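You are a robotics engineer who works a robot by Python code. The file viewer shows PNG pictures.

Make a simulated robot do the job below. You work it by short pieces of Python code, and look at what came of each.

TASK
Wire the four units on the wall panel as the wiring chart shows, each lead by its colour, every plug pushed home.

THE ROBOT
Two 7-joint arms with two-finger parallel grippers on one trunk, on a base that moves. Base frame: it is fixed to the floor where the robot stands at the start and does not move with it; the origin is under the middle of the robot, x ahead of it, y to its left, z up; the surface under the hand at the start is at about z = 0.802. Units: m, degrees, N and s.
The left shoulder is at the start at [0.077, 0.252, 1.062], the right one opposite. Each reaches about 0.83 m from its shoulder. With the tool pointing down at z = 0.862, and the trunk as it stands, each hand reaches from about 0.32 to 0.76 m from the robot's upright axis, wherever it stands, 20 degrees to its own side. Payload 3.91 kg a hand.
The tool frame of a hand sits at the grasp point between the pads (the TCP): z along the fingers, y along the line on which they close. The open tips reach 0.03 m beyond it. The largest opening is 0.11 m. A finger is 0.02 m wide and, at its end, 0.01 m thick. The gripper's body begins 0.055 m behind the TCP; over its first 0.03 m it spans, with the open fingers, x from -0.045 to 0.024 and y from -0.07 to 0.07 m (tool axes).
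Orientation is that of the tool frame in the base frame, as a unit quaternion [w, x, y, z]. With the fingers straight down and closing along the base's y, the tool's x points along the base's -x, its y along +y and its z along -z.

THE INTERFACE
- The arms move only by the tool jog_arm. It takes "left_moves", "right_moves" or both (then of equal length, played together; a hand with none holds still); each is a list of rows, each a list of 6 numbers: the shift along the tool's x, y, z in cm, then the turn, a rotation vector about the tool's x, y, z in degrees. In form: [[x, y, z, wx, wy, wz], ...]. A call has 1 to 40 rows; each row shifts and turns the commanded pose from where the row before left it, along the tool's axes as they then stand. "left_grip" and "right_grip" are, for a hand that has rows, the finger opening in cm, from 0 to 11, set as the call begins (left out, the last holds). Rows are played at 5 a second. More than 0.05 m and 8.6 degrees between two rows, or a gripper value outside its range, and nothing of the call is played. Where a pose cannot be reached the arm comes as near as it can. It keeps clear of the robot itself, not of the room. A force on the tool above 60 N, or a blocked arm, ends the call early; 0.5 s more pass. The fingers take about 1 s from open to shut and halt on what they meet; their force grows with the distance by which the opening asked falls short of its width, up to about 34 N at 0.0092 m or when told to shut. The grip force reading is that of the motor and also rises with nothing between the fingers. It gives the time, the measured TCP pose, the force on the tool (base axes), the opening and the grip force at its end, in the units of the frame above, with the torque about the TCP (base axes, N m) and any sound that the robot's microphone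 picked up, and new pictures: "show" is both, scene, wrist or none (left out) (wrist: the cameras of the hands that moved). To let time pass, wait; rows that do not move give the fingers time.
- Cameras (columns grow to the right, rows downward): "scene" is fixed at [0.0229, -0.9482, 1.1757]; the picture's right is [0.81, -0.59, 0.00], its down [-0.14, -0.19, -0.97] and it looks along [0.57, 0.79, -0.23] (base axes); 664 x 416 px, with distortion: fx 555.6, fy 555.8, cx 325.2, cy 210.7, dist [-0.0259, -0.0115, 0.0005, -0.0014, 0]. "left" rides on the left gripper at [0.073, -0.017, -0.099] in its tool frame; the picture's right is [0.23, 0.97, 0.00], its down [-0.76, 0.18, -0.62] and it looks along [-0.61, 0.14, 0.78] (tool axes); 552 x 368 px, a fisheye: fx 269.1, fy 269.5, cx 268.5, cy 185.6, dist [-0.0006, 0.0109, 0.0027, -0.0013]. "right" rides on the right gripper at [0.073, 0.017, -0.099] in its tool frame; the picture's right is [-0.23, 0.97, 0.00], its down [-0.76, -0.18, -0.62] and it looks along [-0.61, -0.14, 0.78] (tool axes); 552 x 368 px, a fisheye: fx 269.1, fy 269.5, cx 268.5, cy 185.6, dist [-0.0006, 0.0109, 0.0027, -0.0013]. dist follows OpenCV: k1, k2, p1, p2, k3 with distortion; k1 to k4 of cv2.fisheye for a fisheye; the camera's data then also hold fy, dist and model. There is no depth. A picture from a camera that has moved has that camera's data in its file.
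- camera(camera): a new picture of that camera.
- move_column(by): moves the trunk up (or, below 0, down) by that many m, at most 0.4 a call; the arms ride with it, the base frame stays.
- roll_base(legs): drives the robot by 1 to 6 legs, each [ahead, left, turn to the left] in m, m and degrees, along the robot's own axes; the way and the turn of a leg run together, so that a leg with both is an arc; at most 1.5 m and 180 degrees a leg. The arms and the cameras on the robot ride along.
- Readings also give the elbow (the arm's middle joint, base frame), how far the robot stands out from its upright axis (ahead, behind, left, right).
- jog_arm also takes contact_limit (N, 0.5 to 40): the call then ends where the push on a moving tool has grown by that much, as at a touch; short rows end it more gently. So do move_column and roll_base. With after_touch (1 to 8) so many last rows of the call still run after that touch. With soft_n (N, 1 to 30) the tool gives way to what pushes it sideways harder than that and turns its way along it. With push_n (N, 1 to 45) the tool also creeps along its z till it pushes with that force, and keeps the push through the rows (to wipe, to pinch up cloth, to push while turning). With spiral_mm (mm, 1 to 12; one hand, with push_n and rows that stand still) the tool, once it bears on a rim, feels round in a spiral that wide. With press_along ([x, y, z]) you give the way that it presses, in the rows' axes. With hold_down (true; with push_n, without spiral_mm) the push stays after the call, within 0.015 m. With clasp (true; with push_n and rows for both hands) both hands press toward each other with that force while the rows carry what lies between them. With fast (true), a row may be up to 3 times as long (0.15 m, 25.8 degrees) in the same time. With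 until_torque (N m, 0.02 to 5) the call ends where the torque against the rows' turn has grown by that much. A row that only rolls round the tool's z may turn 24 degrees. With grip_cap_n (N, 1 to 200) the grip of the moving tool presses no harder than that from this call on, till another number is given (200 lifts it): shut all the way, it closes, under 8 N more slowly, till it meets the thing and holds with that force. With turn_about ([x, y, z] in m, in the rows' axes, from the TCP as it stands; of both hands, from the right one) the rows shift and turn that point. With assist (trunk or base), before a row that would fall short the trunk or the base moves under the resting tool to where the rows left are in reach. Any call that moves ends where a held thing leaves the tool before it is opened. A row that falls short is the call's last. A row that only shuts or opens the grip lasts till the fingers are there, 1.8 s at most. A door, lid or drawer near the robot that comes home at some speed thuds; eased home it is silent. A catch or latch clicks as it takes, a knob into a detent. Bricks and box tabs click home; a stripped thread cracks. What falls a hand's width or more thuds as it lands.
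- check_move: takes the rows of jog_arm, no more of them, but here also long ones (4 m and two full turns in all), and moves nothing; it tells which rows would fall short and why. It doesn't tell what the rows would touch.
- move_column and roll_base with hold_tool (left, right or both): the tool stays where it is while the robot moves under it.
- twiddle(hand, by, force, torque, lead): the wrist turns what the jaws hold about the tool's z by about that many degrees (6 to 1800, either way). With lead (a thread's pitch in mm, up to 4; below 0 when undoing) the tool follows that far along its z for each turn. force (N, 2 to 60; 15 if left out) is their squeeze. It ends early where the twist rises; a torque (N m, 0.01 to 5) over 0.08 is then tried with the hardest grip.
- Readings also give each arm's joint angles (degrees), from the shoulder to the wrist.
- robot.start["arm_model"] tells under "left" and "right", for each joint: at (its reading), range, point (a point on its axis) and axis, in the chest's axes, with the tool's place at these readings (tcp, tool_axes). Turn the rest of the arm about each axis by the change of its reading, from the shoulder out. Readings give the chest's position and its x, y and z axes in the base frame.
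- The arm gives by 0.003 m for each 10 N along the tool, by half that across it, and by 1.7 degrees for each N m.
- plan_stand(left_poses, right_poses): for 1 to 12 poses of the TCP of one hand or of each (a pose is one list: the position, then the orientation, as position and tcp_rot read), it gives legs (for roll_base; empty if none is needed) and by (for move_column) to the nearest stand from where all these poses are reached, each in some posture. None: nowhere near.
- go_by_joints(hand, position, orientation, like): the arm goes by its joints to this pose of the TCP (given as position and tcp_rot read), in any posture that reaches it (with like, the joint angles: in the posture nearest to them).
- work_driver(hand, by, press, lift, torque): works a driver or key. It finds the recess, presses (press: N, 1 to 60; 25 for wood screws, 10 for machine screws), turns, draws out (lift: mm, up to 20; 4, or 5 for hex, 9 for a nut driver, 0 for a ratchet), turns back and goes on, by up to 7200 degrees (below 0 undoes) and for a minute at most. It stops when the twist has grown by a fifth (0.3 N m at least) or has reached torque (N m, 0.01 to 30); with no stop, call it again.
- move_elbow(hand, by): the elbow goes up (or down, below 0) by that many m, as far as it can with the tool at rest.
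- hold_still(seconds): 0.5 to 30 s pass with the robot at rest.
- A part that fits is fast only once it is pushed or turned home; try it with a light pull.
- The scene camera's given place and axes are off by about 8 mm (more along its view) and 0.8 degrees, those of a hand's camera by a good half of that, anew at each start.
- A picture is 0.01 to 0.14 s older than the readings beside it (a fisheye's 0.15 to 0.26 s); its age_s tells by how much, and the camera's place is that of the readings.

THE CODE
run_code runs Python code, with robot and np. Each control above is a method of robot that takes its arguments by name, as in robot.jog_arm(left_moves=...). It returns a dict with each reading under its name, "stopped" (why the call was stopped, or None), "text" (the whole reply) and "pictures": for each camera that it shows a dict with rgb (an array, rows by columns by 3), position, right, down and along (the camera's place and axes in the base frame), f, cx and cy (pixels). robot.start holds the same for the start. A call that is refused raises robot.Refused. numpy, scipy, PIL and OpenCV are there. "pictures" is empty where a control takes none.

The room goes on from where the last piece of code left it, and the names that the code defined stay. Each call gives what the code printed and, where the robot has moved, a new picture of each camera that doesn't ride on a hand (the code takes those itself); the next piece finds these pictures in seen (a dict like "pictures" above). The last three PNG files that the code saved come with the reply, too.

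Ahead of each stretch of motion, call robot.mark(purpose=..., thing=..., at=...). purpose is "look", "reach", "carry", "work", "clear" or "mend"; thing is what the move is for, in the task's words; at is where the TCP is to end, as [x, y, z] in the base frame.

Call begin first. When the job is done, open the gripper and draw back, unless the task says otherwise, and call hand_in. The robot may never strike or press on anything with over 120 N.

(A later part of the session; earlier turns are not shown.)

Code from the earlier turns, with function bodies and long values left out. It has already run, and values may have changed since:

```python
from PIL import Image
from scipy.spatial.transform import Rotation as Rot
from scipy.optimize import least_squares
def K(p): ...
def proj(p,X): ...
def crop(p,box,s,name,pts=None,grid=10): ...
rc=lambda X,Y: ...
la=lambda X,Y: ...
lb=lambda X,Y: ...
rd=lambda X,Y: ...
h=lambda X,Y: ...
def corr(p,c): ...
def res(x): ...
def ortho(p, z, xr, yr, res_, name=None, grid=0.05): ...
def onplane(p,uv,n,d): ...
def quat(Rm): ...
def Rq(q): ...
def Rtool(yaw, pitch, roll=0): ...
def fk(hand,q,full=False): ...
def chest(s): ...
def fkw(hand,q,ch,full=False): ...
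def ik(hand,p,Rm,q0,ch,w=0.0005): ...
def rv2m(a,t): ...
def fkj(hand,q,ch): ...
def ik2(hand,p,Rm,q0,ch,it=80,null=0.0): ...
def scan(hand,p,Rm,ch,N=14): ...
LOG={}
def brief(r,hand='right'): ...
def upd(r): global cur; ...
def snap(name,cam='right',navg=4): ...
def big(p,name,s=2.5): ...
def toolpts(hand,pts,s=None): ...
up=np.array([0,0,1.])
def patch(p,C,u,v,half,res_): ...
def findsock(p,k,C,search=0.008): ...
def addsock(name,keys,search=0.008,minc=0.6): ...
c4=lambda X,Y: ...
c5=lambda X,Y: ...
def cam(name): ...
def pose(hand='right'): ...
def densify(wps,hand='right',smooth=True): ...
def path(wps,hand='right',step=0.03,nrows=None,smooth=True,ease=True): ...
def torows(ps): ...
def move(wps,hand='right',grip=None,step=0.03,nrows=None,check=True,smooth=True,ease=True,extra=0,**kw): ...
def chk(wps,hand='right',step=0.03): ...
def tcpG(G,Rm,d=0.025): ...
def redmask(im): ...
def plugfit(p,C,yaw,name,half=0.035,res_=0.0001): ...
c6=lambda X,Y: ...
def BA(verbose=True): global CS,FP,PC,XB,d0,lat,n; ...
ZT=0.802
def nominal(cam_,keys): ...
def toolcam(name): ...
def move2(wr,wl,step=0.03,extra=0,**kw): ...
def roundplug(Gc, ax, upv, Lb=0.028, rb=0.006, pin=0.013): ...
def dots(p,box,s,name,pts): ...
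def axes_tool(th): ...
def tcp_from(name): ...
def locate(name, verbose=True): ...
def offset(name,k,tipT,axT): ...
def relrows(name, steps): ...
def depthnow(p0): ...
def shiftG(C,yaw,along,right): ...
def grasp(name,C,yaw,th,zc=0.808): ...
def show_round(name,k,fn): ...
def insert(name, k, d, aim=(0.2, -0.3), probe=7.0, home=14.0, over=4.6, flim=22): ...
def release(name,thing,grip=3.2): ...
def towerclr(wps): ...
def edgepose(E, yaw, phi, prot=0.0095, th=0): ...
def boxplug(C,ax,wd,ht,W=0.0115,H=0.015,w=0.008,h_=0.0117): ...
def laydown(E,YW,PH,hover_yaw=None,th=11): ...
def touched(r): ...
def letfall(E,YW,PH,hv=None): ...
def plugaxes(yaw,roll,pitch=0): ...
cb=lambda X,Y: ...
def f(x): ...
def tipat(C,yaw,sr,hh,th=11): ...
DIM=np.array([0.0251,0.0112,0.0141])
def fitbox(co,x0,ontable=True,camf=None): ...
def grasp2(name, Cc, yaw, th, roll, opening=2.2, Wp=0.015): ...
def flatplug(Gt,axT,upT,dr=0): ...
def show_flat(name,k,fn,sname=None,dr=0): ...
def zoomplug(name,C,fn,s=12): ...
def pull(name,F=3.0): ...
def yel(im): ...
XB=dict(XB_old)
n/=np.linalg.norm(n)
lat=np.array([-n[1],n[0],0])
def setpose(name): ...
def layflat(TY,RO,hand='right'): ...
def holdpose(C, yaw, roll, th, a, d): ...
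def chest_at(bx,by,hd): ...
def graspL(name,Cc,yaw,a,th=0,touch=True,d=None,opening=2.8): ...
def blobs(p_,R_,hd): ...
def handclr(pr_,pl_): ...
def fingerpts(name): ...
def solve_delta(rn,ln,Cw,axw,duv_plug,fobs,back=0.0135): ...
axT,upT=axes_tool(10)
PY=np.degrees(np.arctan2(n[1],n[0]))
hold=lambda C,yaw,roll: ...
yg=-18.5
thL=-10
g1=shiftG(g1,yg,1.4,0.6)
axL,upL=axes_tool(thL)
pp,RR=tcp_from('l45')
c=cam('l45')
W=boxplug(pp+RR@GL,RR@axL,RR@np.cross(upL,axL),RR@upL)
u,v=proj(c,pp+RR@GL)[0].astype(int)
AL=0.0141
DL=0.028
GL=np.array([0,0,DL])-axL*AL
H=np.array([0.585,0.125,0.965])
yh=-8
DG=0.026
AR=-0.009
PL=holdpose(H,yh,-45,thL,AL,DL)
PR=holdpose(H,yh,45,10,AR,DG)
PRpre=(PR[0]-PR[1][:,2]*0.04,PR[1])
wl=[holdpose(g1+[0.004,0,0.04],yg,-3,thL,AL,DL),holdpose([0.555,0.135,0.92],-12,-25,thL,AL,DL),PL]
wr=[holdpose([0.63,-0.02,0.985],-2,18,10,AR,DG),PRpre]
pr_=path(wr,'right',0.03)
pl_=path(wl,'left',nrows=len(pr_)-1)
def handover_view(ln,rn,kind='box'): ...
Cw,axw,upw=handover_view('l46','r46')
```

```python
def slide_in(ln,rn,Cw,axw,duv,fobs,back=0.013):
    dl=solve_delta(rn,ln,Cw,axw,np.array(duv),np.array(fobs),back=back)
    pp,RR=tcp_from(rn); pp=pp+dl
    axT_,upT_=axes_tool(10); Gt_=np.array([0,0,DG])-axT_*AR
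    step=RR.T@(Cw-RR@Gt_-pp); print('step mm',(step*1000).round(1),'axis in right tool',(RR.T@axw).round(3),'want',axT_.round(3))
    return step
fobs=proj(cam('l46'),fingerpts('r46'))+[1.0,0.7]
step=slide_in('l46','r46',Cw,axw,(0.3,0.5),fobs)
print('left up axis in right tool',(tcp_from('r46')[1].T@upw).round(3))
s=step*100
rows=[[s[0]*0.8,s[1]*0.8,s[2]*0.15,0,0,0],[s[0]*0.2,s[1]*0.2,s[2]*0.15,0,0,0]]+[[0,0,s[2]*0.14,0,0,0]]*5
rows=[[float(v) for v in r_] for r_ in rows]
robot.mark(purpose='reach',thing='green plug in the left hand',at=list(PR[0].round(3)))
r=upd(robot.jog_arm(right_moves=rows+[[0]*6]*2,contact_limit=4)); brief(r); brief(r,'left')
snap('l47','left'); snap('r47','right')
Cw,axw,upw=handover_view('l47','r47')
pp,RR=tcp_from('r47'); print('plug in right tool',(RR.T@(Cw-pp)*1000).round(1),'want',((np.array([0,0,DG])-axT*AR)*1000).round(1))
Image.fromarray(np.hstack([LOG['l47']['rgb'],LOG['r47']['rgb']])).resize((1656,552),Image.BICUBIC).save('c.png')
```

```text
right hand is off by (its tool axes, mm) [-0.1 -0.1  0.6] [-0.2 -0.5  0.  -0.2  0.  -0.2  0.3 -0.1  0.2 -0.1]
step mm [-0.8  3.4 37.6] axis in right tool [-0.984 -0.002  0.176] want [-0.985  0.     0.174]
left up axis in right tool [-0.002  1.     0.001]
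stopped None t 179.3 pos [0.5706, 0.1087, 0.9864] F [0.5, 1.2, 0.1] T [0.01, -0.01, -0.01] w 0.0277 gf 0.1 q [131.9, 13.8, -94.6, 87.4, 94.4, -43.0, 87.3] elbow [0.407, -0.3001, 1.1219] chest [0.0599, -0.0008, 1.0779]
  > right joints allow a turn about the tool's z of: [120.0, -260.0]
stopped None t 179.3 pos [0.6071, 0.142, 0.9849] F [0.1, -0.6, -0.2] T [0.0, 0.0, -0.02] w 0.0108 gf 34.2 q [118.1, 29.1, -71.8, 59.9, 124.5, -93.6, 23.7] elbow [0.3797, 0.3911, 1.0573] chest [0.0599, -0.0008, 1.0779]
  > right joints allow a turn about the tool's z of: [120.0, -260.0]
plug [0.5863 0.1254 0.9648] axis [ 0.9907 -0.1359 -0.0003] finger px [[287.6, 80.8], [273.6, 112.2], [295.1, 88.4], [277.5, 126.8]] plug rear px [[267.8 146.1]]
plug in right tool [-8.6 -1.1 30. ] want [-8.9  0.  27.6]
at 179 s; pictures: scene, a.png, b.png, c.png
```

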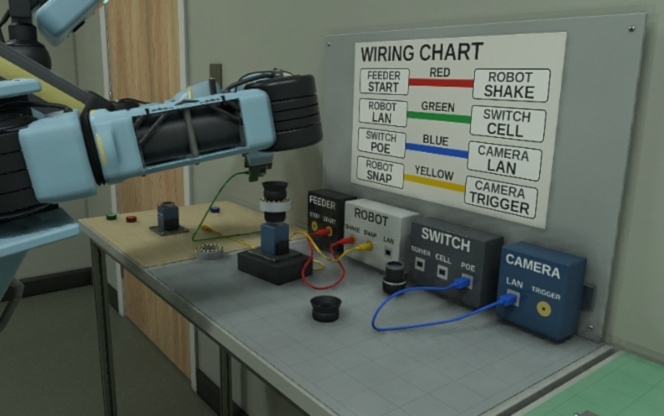

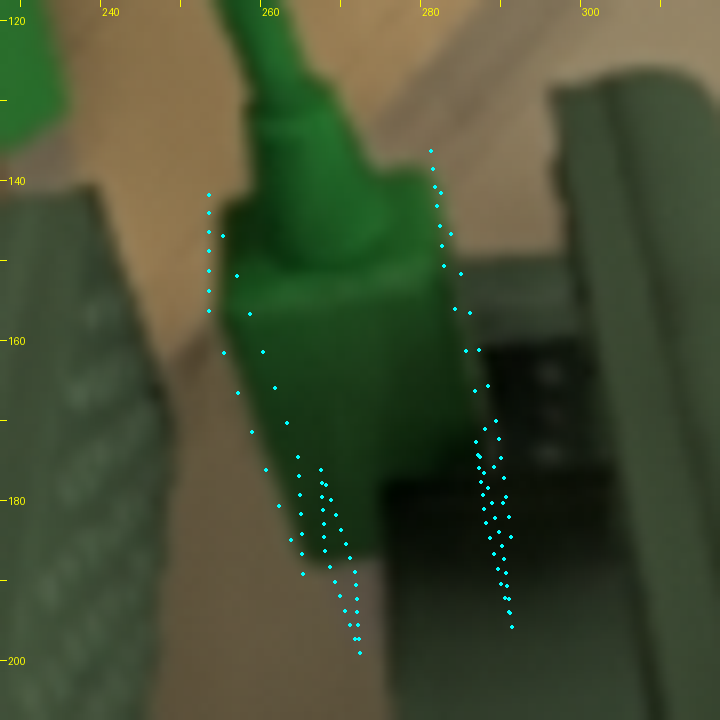

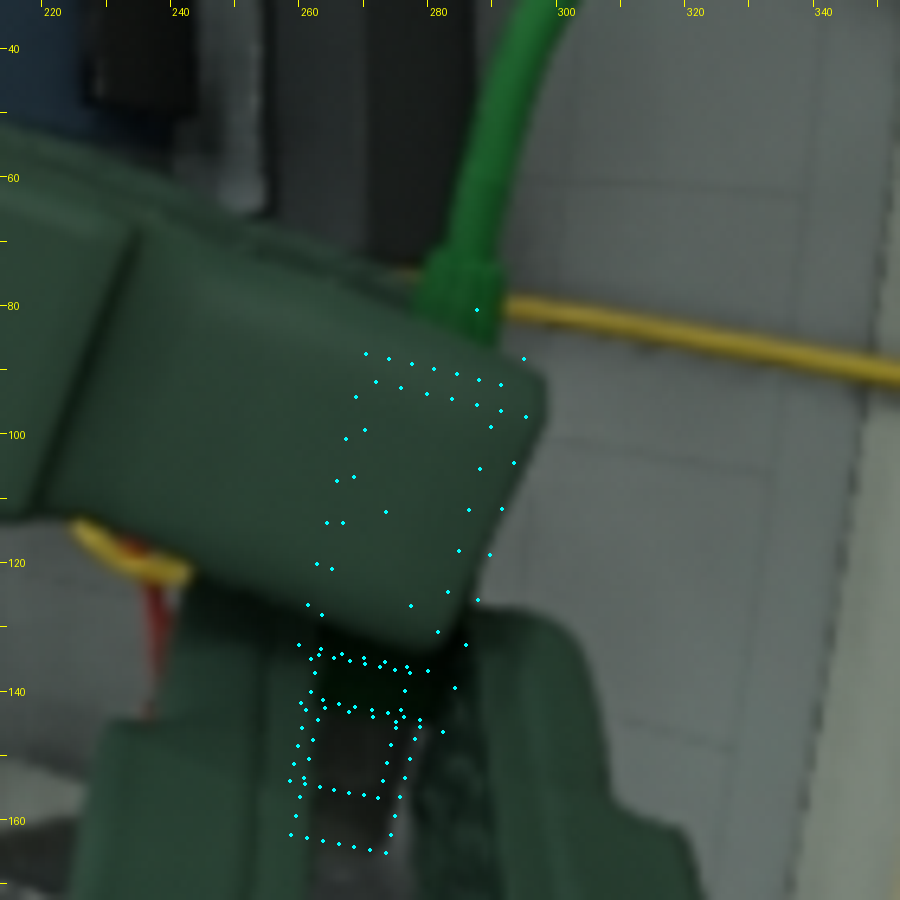

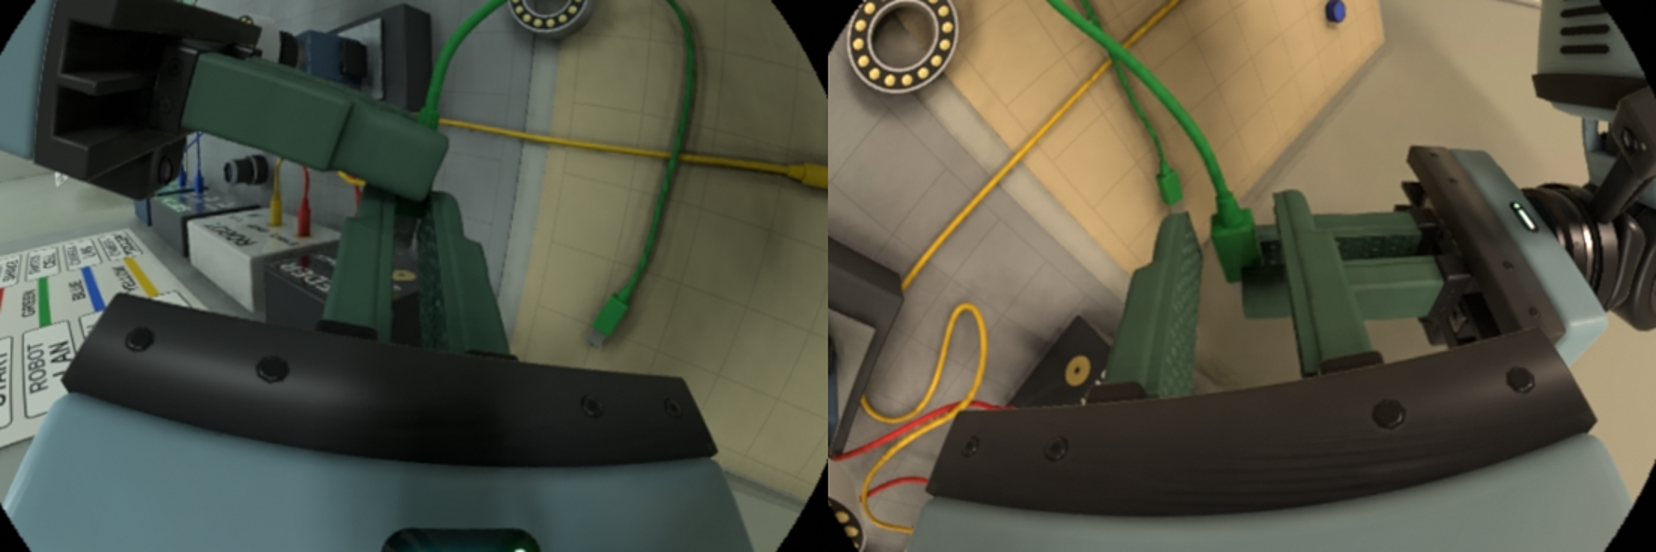

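```python
r=upd(robot.jog_arm(right_moves=[[0.02,-0.09,0.2,0,0,0]]))
r=upd(robot.jog_arm(right_moves=[[0]*6]*3,right_grip=0)); brief(r); brief(r,'left')
snap('l48','left'); snap('r48','right')
Cw,axw,upw=handover_view('l48','r48')
pp,RR=tcp_from('r48'); print('plug in right tool',(RR.T@(Cw-pp)*1000).round(1),'want',((np.array([0,0,DG])-axT*AR)*1000).round(1))
```

```text
stopped None t 181.1 pos [0.5712, 0.1102, 0.9831] F [-0.4, -1.0, 0.2] T [0.03, -0.02, -0.05] w 0.0139 gf 34.0 q [131.5, 13.6, -94.6, 87.0, 94.2, -42.8, 87.2] elbow [0.402, -0.3011, 1.121] chest [0.0599, -0.0008, 1.0779]
  > right joints allow a turn about the tool's z of: [120.0, -260.0]
stopped None t 181.1 pos [0.6071, 0.1419, 0.9849] F [-0.2, 0.5, -0.7] T [0.0, -0.06, 0.01] w 0.0108 gf 34.0 q [118.1, 29.1, -71.8, 60.0, 124.5, -93.5, 23.7] elbow [0.3797, 0.3911, 1.0573] chest [0.0599, -0.0008, 1.0779]
  > right joints allow a turn about the tool's z of: [120.0, -260.0]
plug [0.5862 0.1253 0.9646] axis [ 0.9908 -0.1351  0.0005] finger px [[293.3, 84.6], [278.7, 116.8], [297.7, 89.0], [281.2, 124.7]] plug rear px [[271.6 147.5]]
plug in right tool [-8.1  1.  27. ] want [-8.9  0.  27.6]
at 181 s; pictures: scene, a.png, b.png
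```

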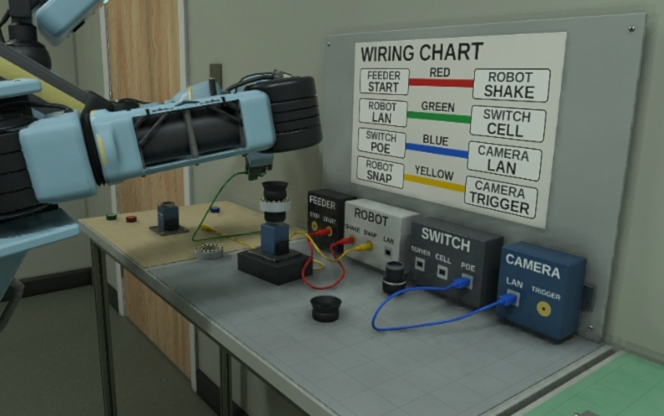

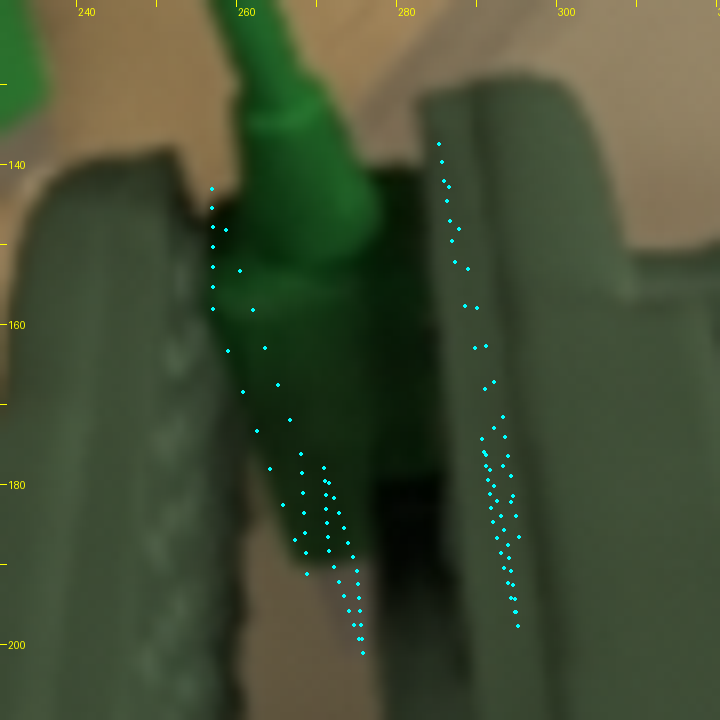

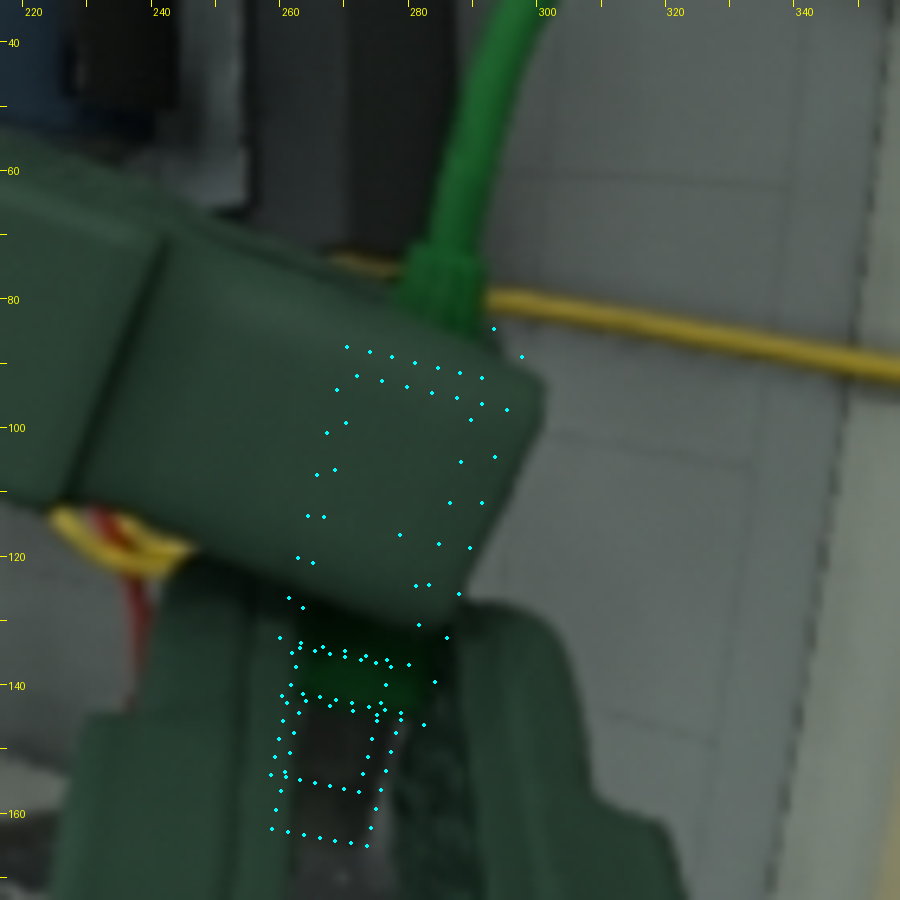

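```python
axT,upT=axes_tool(10); Gt=np.array([-0.0086,0,0.0277]); tipT=Gt+axT*0.025
pl,Rl=pose('left')
robot.mark(purpose='clear',thing='green plug, passed to the right hand',at=list((pl-Rl[:,2]*0.035).round(3)))
r=upd(robot.jog_arm(left_moves=[[0]*6,[0]*6,[-0.2,0,-0.5,0,0,0],[-0.2,0,-1.3,0,0,0],[0,0,-1.7,0,0,0]],left_grip=2.6)); brief(r,'left')
pre=XB['RLAN']-n*0.031
wr=[hold([0.625,0.07,0.965],-4,22),hold([0.648,-0.02,0.955],0,5),hold([0.655,-0.13,0.93],PY,0),hold(pre+[-0.004,0,0.035],PY,0),hold(pre,PY,0)]
wl=[(np.array([0.615,0.20,1.01]),Rtool(5,-5,-25)),(np.array([0.60,0.235,0.975]),Rtool(35,0,0))]
towerclr(wr)
pr_=path(wr,'right',0.026); pl_=path(wl,'left',nrows=len(pr_)-1); print(len(pr_),handclr(pr_,pl_))
print(robot.check_move(right_moves=torows(pr_),left_moves=torows(pl_))['text'])
print(max(np.linalg.norm(np.array(torows(pl_))[:,3:],axis=1)),max(np.linalg.norm(np.array(torows(pr_))[:,3:],axis=1)))
snap('r49','right'); pp,RR=tcp_from('r49'); c=cam('r49')
dots(c,(225,100,325,225),7,'a.png',proj(c,pp+flatplug(Gt,axT,upT)@RR.T))
```

```text
stopped None t 183.2 pos [0.621, 0.163, 1.0084] F [0.3, 0.3, -0.2] T [-0.02, -0.02, -0.02] w 0.0259 gf 0.0 q [120.9, 27.3, -70.9, 51.8, 124.4, -99.0, 20.6] elbow [0.3829, 0.3803, 1.072] chest [0.0599, -0.0007, 1.0779]
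  > left joints allow a turn about the tool's z of: [190.0, -160.0]
tower clearance 0.035
20 [0.075 0.071 0.066 0.065 0.068 0.074 0.087 0.105 0.124 0.145 0.169 0.192
 0.215 0.237 0.263 0.287 0.299 0.297 0.294 0.292]
every row is in reach
3.815446086040585 5.546733084532986
at 183 s; pictures: scene, a.png
```

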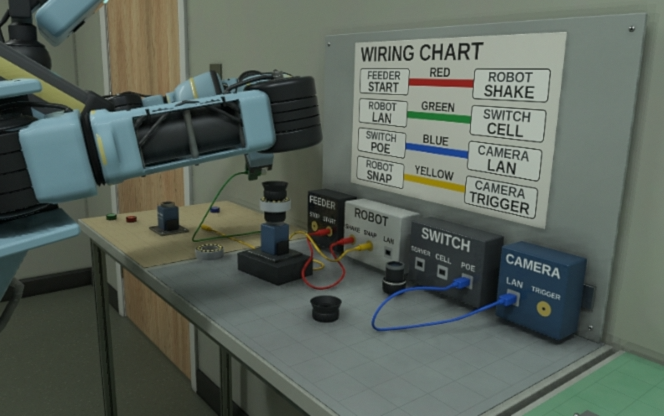

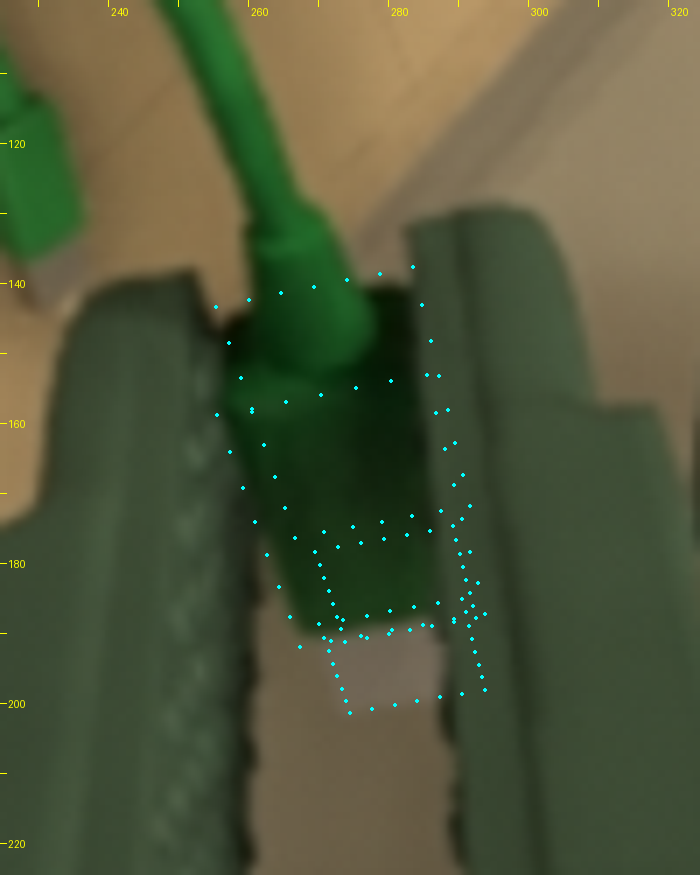

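```python
robot.mark(purpose='carry',thing='green plug to ROBOT LAN',at=list(wr[-1][0].round(3)))
r=move2(wr,wl,step=0.026,extra=2)
snap('r50','right'); snap('l50','left'); snap('s50','scene')
addsock('r50',['STOP','SERVER','CELL','RLAN']); locate('r50'); d=offset('r50','RLAN',tipT,axT)
show_flat('r50','RLAN','a.png'); 
Image.fromarray(np.hstack([LOG['l50']['rgb'],LOG['r50']['rgb']])).resize((1656,552),Image.BICUBIC).save('c.png')
```

```text
stopped None t 187.5 pos [0.6481, -0.203, 0.8749] F [0.2, 0.6, -0.8] T [-0.02, -0.02, 0.01] w 0.0139 gf 34.3 q [131.4, 29.7, -108.1, 76.0, 94.4, -71.8, 43.6] elbow [0.3761, -0.391, 1.1127] chest [0.0589, -0.0006, 1.0823]
  > left joints allow a turn about the tool's z of: [250.0, -90.0]
  > right joints allow a turn about the tool's z of: [130.0, -210.0]
stopped None t 187.5 pos [0.5986, 0.2352, 0.9751] F [1.2, 0.9, -0.2] T [0.0, -0.01, -0.02] w 0.0259 gf 0.2 q [132.7, 35.7, -91.5, 78.7, 97.8, -97.0, 78.1] elbow [0.3594, 0.4205, 1.1238] chest [0.0589, -0.0006, 1.0823]
  > left joints allow a turn about the tool's z of: [250.0, -90.0]
  > right joints allow a turn about the tool's z of: [130.0, -210.0]
r50 STOP [554.9 146.9] 0.25 [1.6 2.2]
r50 SERVER [170.9 222.9] 0.97 [1.4 0.8]
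r50 CELL [116.7 230.9] 0.99 [2.  0.8]
r50 RLAN [286.  204.2] 0.52 [1.2 0.4]
r50 shift [0.7 0.4 0.5] [-0.02  0.08 -0.02] res [[-0.0, 0.0], [0.1, -0.0]]
tip rel. socket (depth, left, up) mm [-7.1 -0.4 -1.8] axis (left, up) deg [-0.39  0.16] roll 0.07
at 188 s; pictures: scene, a.png, c.png
```

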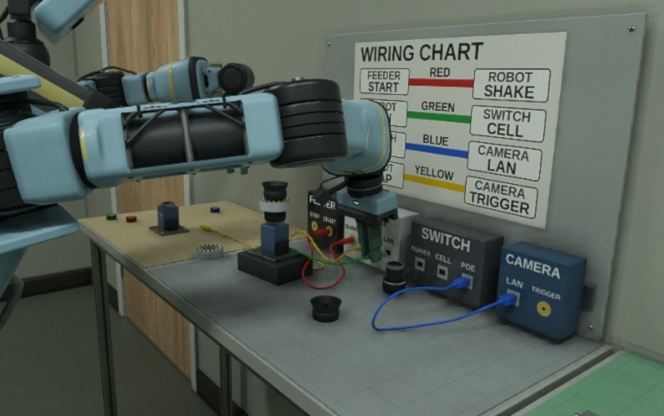

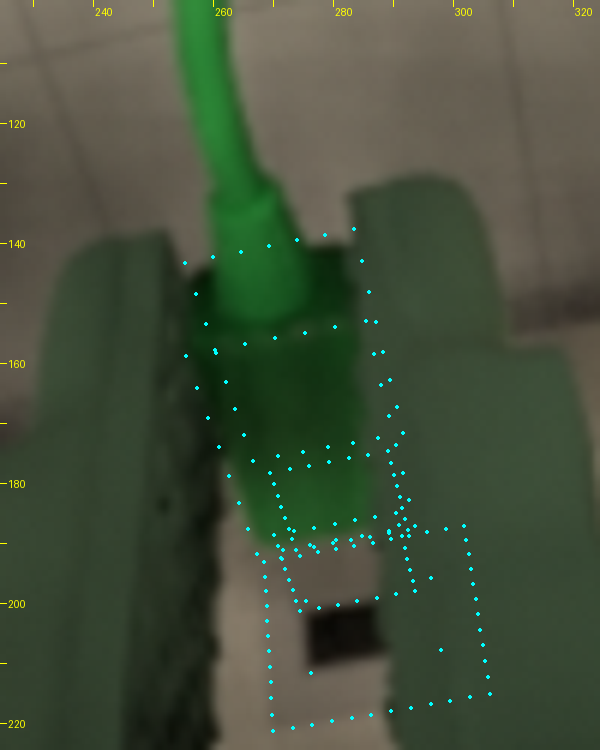

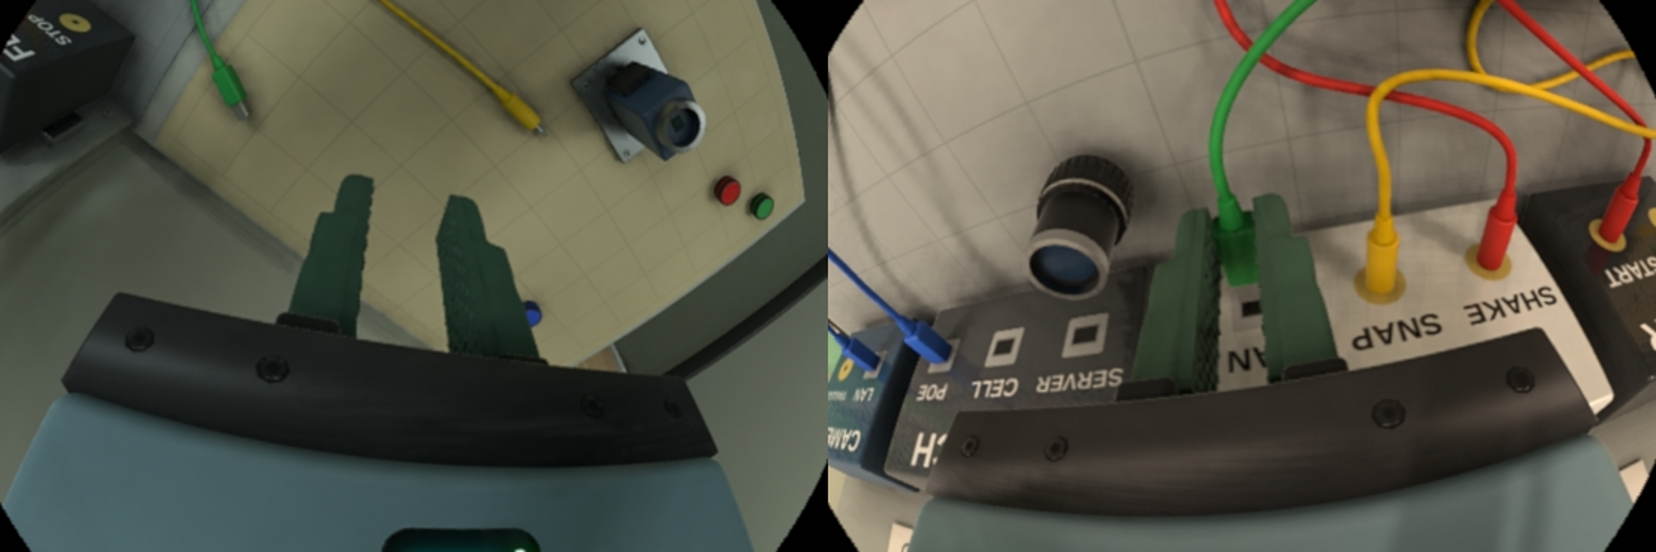

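```python
r=insert('r50','RLAN',d,aim=(0,0.2),probe=5.5,home=12.5)
if r and 'heard' in r['text']:
    pull('r50')
snap('r51','right'); addsock('r51',['SERVER','CELL']); locate('r51'); d=offset('r51','RLAN',tipT,axT); show_flat('r51','RLAN','a.png')
```

```text
stopped stopped in row 5 (right hand): the force on the tool changed by as much as was asked; the commanded pose now lies on the row's line, as far along as the tool got t 189.0 pos [0.656, -0.2016, 0.8773] F [-0.6, 0.2, -0.7] T [-0.02, 0.0, -0.01] w 0.0139 gf 33.8 q [130.9, 28.6, -107.5, 73.3, 94.8, -72.3, 42.0] elbow [0.379, -0.3862, 1.1113] chest [0.0589, -0.0005, 1.0823]
  > right joints allow a turn about the tool's z of: [130.0, -210.0]
  > stopped in row 5 (right hand): the force on the tool changed by as much as was asked; the commanded pose now lies on the row's line, as far along as the tool got
[8.  1.  2.4] expected 12.572383010746186
r51 SERVER [165.1 214.3] 0.97 [ 1.  -0.4]
r51 CELL [110.7 223.4] 0.98 [ 2.  -0.4]
r51 shift [ 0.3 -0.2  1.3] [0.03 0.1  0.01] res [[-0.2, 0.0], [0.3, -0.0]]
tip rel. socket (depth, left, up) mm [0.2 0.8 0.7] axis (left, up) deg [-0.41  0.18] roll 0.1
at 189 s; pictures: scene, a.png
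```

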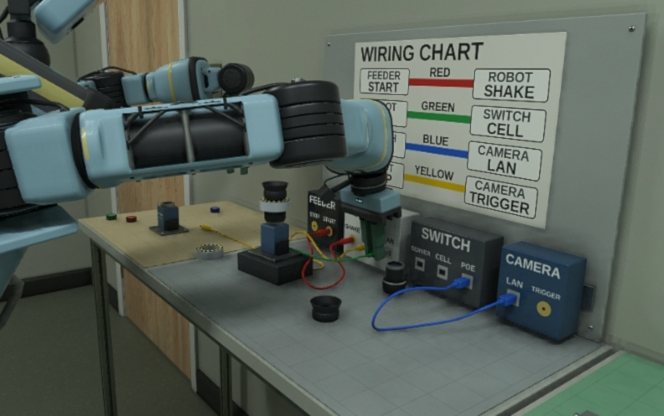

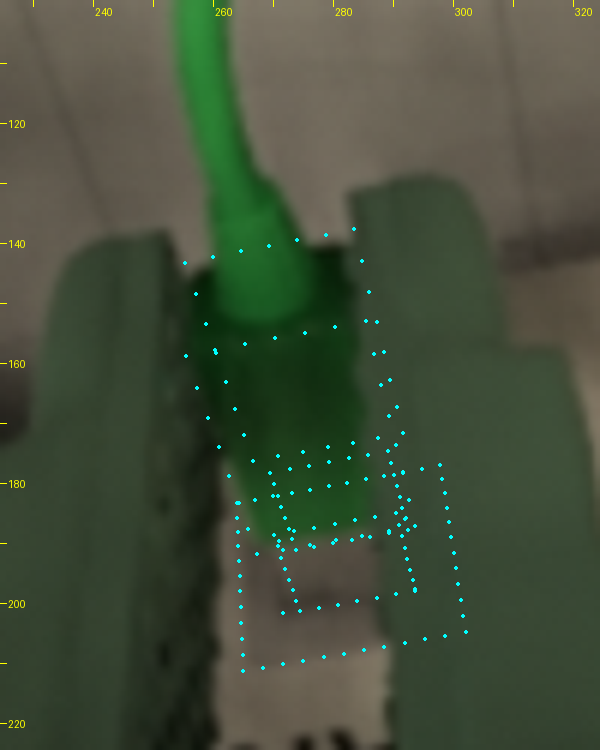

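```python
snap('r51b','right',navg=12)
def enh(name,box,s,fn,lo=10,hi=150):
    p=dict(LOG[name]); p['rgb']=(np.clip((p['rgb'].astype(float)-lo)/(hi-lo),0,1)*255).astype(np.uint8); return crop(p,box,s,fn,grid=5)
a=enh('r51b',(255,175,305,225),14,'a.png'); b=enh('r50',(255,175,305,225),14,'a.png')
Image.fromarray(np.hstack([np.array(a),np.array(b)])).save('a.png')
c=cam('r50'); 
for hw,hh in[(.0067,.0047),(.0062,.0043)]:
    print(proj(c,[XB['RLAN']+lat*a+up*b for a in(-hw,hw) for b in (-hh,hh)]).round(1).tolist(), proj(cam('r51'),[XB['RLAN']+lat*a+up*b for a in(-hw,hw) for b in (-hh,hh)]).round(1).tolist())
```

```text
[[275.5, 199.7], [276.4, 211.7], [296.3, 195.9], [297.9, 207.9]] [[271.0, 189.7], [271.7, 201.6], [292.2, 185.8], [293.7, 197.7]]
[[276.3, 200.0], [277.2, 211.0], [295.6, 196.5], [297.1, 207.5]] [[271.8, 190.0], [272.5, 201.0], [291.4, 186.4], [292.8, 197.3]]
at 189 s; pictures: a.png
```

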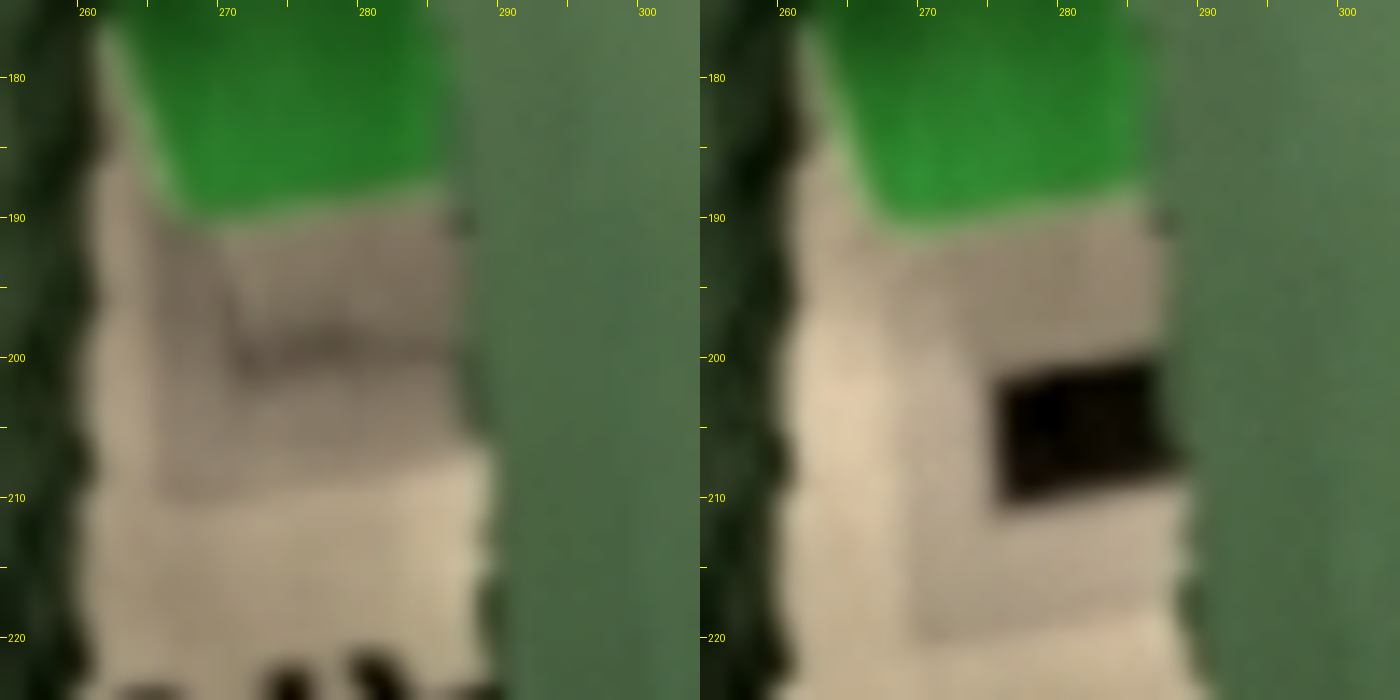

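```python
def insert2(name,k,d,shift,probe=5.5,home=12.5,over=4.6,flim=22):
    dep=d@n*1000; p0=pose()[0]
    robot.mark(purpose='work',thing='push plug into '+k,at=list((p0+n*(home-dep)/1000).round(3)))
    rest=probe-dep+0.4; N=int(np.ceil(rest/1.6))
    r=upd(robot.jog_arm(right_moves=relrows(name,[(-0.4,shift[0],shift[1])]+[(rest/N,0,0)]*N),contact_limit=6)); brief(r); print(depthnow(p0),'expected',probe-dep)
    if r['stopped']: return False
    rest=home-probe+over; N=int(np.ceil(rest/1.8))
    r=upd(robot.jog_arm(right_moves=relrows(name,[(rest/N,0,0)]*N)+[[0]*6]*2,contact_limit=flim)); brief(r); print(depthnow(p0),'expected',home-dep)
    return r
r=insert2('r51','RLAN',d,(-0.7,-1.4))
if r and 'heard' in r['text']:
    pull('r51')
snap('r52','right'); addsock('r52',['SERVER','CELL']); locate('r52'); d=offset('r52','RLAN',tipT,axT); show_flat('r52','RLAN','a.png')
```

```text
stopped None t 190.5 pos [0.6615, -0.2014, 0.8767] F [-3.6, 0.5, -1.0] T [-0.01, 0.1, 0.02] w 0.0138 gf 34.0 q [130.4, 27.7, -107.1, 71.0, 95.3, -72.8, 40.3] elbow [0.3818, -0.383, 1.1079] chest [0.0588, -0.0005, 1.0823]
  > right joints allow a turn about the tool's z of: [130.0, -210.0]
[ 5.5 -0.  -0.6] expected 5.280888552320412
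stopped None t 192.5 pos [0.6688, -0.2021, 0.8761] F [-12.8, -1.6, 0.7] T [-0.03, 0.26, 0.0] w 0.0138 gf 34.3 q [129.6, 26.1, -106.5, 67.3, 96.0, -73.7, 38.2] elbow [0.3851, -0.3717, 1.1075] chest [0.0564, 0.0005, 1.0822]
  > right joints allow a turn about the tool's z of: [130.0, -210.0]
  > heard: snap
[12.8 -1.1 -1.2] expected 12.28088855232041
stopped None t 193.8 pos [0.6685, -0.2018, 0.8765] F [7.7, 1.8, -0.9] T [0.02, -0.16, 0.09] w 0.0138 gf 33.3 q [129.9, 27.3, -106.5, 69.7, 94.8, -72.5, 39.7] elbow [0.3822, -0.3781, 1.1066] chest [0.0592, -0.0002, 1.0816]
  > right joints allow a turn about the tool's z of: [130.0, -210.0]
r52 SERVER [156.1 205.1] 0.98 [ 0.4 -0.6]
r52 CELL [100.9 215.5] 0.99 [ 0.8 -0.6]
r52 shift [ 0.1 -0.4  0.6] [0.03 0.05 0.01] res [[-0.1, -0.0], [0.1, -0.0]]
tip rel. socket (depth, left, up) mm [12.6  0.2 -0.6] axis (left, up) deg [-0.28  0.26] roll 0.15
at 194 s; pictures: scene, a.png
```

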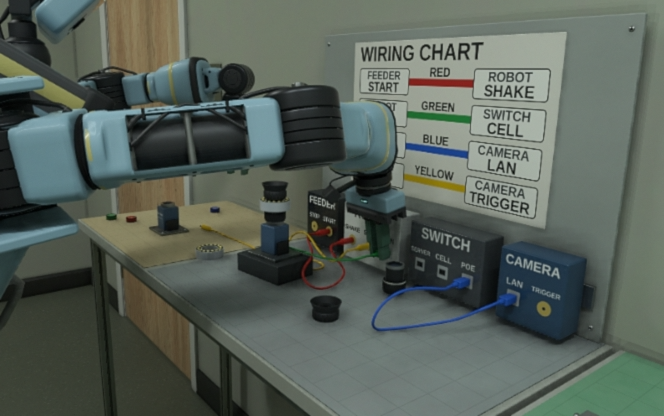

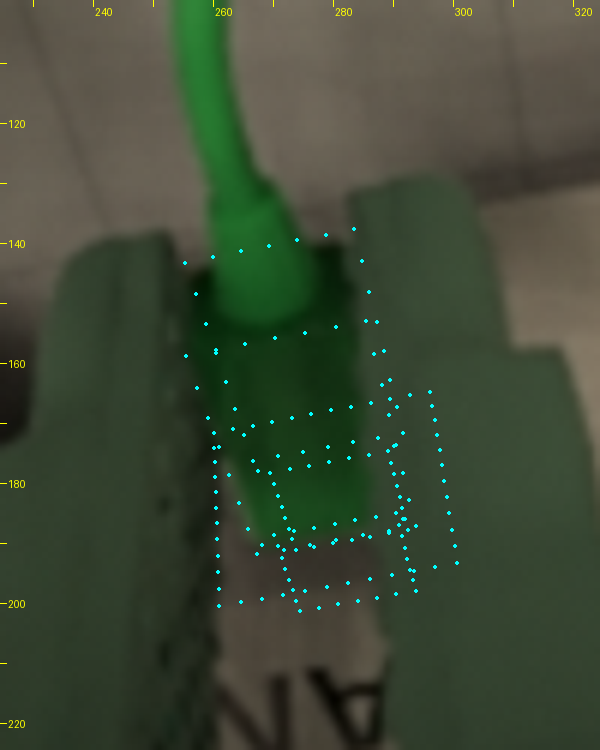

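```python
snap('l53','left',8); snap('s53','scene',8); snap('r53','right')
ortho(cam('l53'),0.808,(0.45,0.76),(0.0,0.36),0.0004,'a.png')
crop(LOG['l53'],(125,20,185,90),12,'b.png',grid=5)
crop(LOG['s53'],(170,170,420,310),5,'c.png')
```

```text
at 194 s; pictures: a.png, b.png, c.png
```

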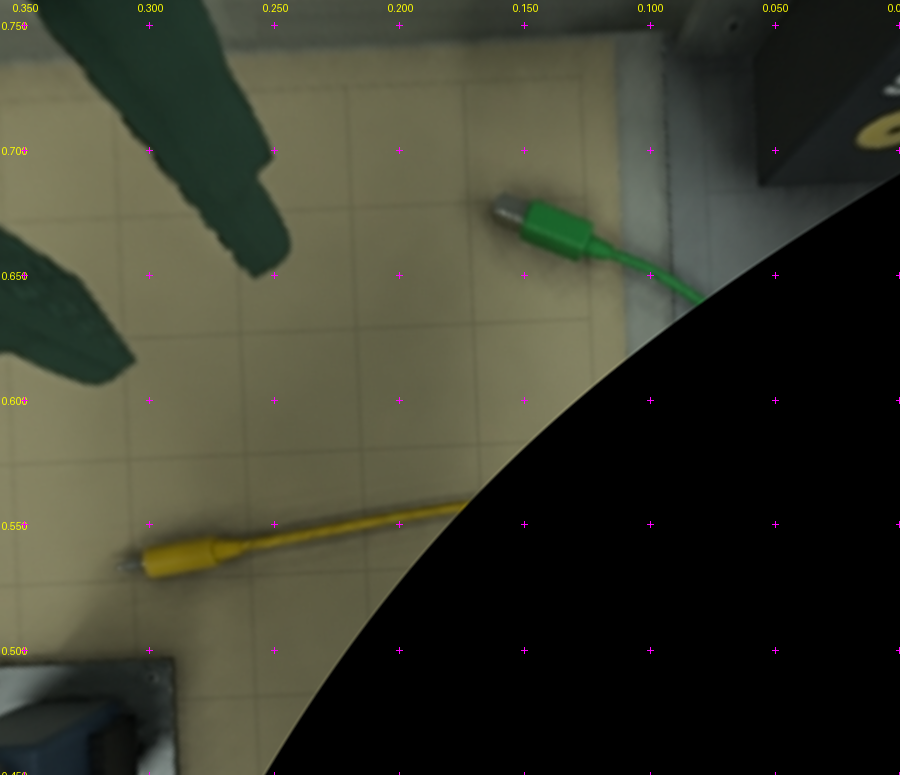

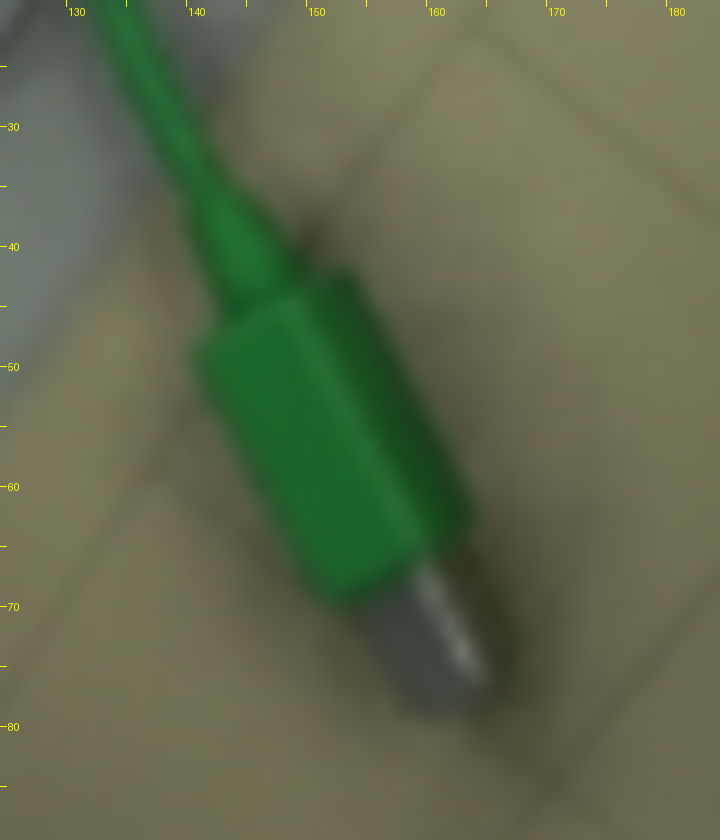

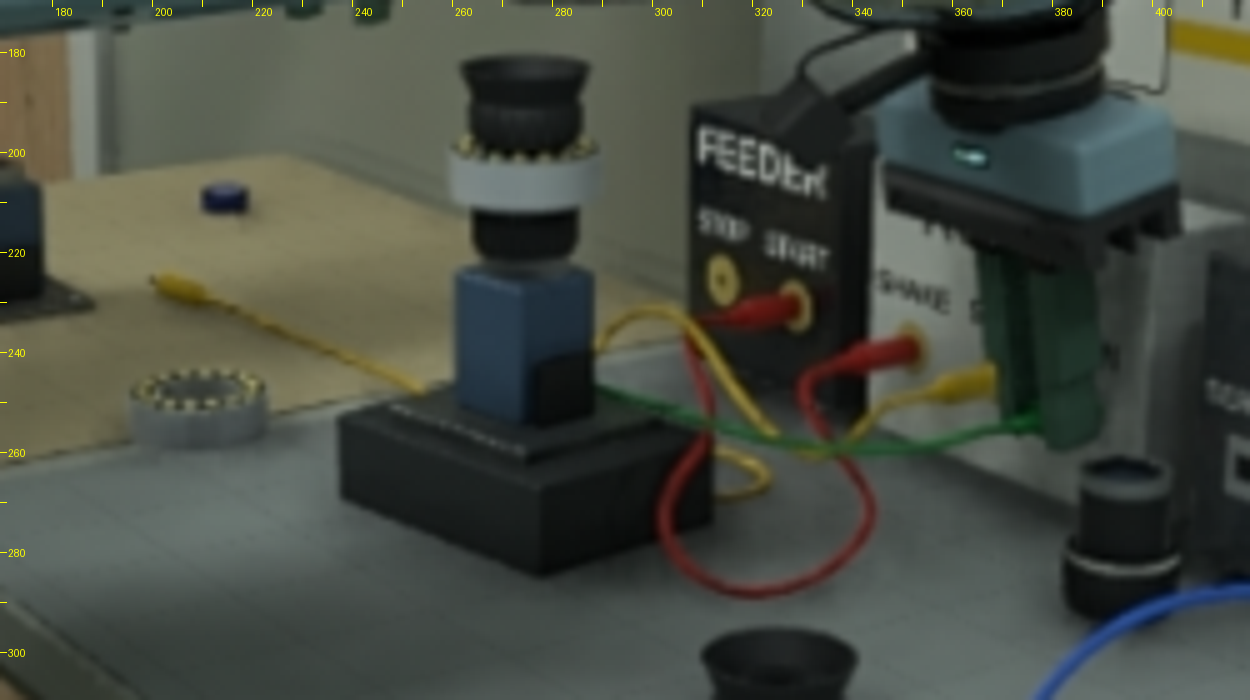

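```python
print(DIM)
c=cam('l53')
obs=np.array([(140.6,49.3),(149.3,44),(160,65.5),(151.6,70.2),(153.5,41.5),(164.2,62.5)])
sg=[(-1,-1,1),(-1,1,1),(1,1,1),(1,-1,1),(-1,1,-1),(1,1,-1)]
for Wd,Ht in[(0.012,0.015),(0.015,0.012)]:
    def pts(x):
        Rm=Rot.from_euler('ZX',[x[2],x[3]],degrees=True).as_matrix()
        z=ZT+abs(Rm[2,1])*Wd/2+abs(Rm[2,2])*Ht/2
        return np.array([np.array([x[0],x[1],z])+Rm@(np.array(s_)*[0.013,Wd/2,Ht/2]) for s_ in sg])
    s=least_squares(lambda x:(proj(c,pts(x))-obs).ravel(),[0.668,0.138,70,0.1],x_scale=[.001,.001,1,1]); print(Wd,s.x,s.cost,s.fun.round(1))
```

```text
[0.0251 0.0112 0.0141]
0.012 [ 0.6671  0.1381 67.614  -5.7562] 2.6363664543586176 [-1.3 -0.3  0.1 -0.8  1.   0.2 -0.6  0.9  0.3 -0.2  0.5  0.3]
0.015 [ 0.6679  0.1378 67.717   4.7149] 9.431288070578098 [-2.5  0.6  0.2 -0.8  1.1  0.  -1.9  1.4  1.3 -0.8  1.6 -0.2]
at 194 s; pictures: none, as the robot has not moved
```

```python
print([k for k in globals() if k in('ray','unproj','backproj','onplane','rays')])
tc=toolcam('l53')
def rayof(p,uv):
    s=least_squares(lambda x:(proj(p,p['position']+0.1*(p['along']+x[0]*p['right']+x[1]*p['down']))[0]-uv),[0,0]); d=p['along']+s.x[0]*p['right']+s.x[1]*p['down']; return d/np.linalg.norm(d)
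for uv in [(78,195),(456,252),(42,256),(479,301)]:
    dd=rayof(tc,np.array(uv)); t=(0.024-tc['position'][0])/dd[0]; print(uv,(tc['position']+dd*t).round(4))
c=cam('l53')
for uv in [(95,93),(200,162),(290,220)]:
    dd=rayof(c,np.array(uv)); t=(ZT-c['position'][2])/dd[2]; print('edge',(c['position']+dd*t).round(4))
g2=np.array([0.6671,0.1381,0.8095]); yg2=67.6
for roll in(0,-10,-14,-18):
    p_,R_=holdpose(g2,yg2,roll,-10,0.015,0.027)
    cs=np.array([p_+R_@[x,-0.07,z] for x in(-0.024,0.024) for z in(-0.055,-0.085)]); B,rb=blobs(p_,R_,'left')
    print(roll,cs.round(3).tolist(),'cam',B[0].round(3),'wrist',B[1].round(3))
big(LOG['l53'],'a.png',2)
```

```text
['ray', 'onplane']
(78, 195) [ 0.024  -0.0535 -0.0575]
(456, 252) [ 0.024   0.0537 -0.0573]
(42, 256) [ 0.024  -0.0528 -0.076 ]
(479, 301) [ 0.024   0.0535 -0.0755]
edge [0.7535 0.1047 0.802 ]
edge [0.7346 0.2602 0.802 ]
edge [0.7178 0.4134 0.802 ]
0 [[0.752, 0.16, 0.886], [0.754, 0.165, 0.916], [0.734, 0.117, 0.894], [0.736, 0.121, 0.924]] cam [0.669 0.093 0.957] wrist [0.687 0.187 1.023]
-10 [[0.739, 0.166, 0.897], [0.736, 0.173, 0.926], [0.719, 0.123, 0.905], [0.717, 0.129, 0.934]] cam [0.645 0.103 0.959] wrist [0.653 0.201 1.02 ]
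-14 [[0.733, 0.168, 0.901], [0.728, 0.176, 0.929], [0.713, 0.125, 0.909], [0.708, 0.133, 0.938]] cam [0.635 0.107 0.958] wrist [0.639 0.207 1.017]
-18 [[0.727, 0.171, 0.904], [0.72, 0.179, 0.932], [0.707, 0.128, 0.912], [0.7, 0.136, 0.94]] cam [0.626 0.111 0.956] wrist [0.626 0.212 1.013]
at 194 s; pictures: a.png
```

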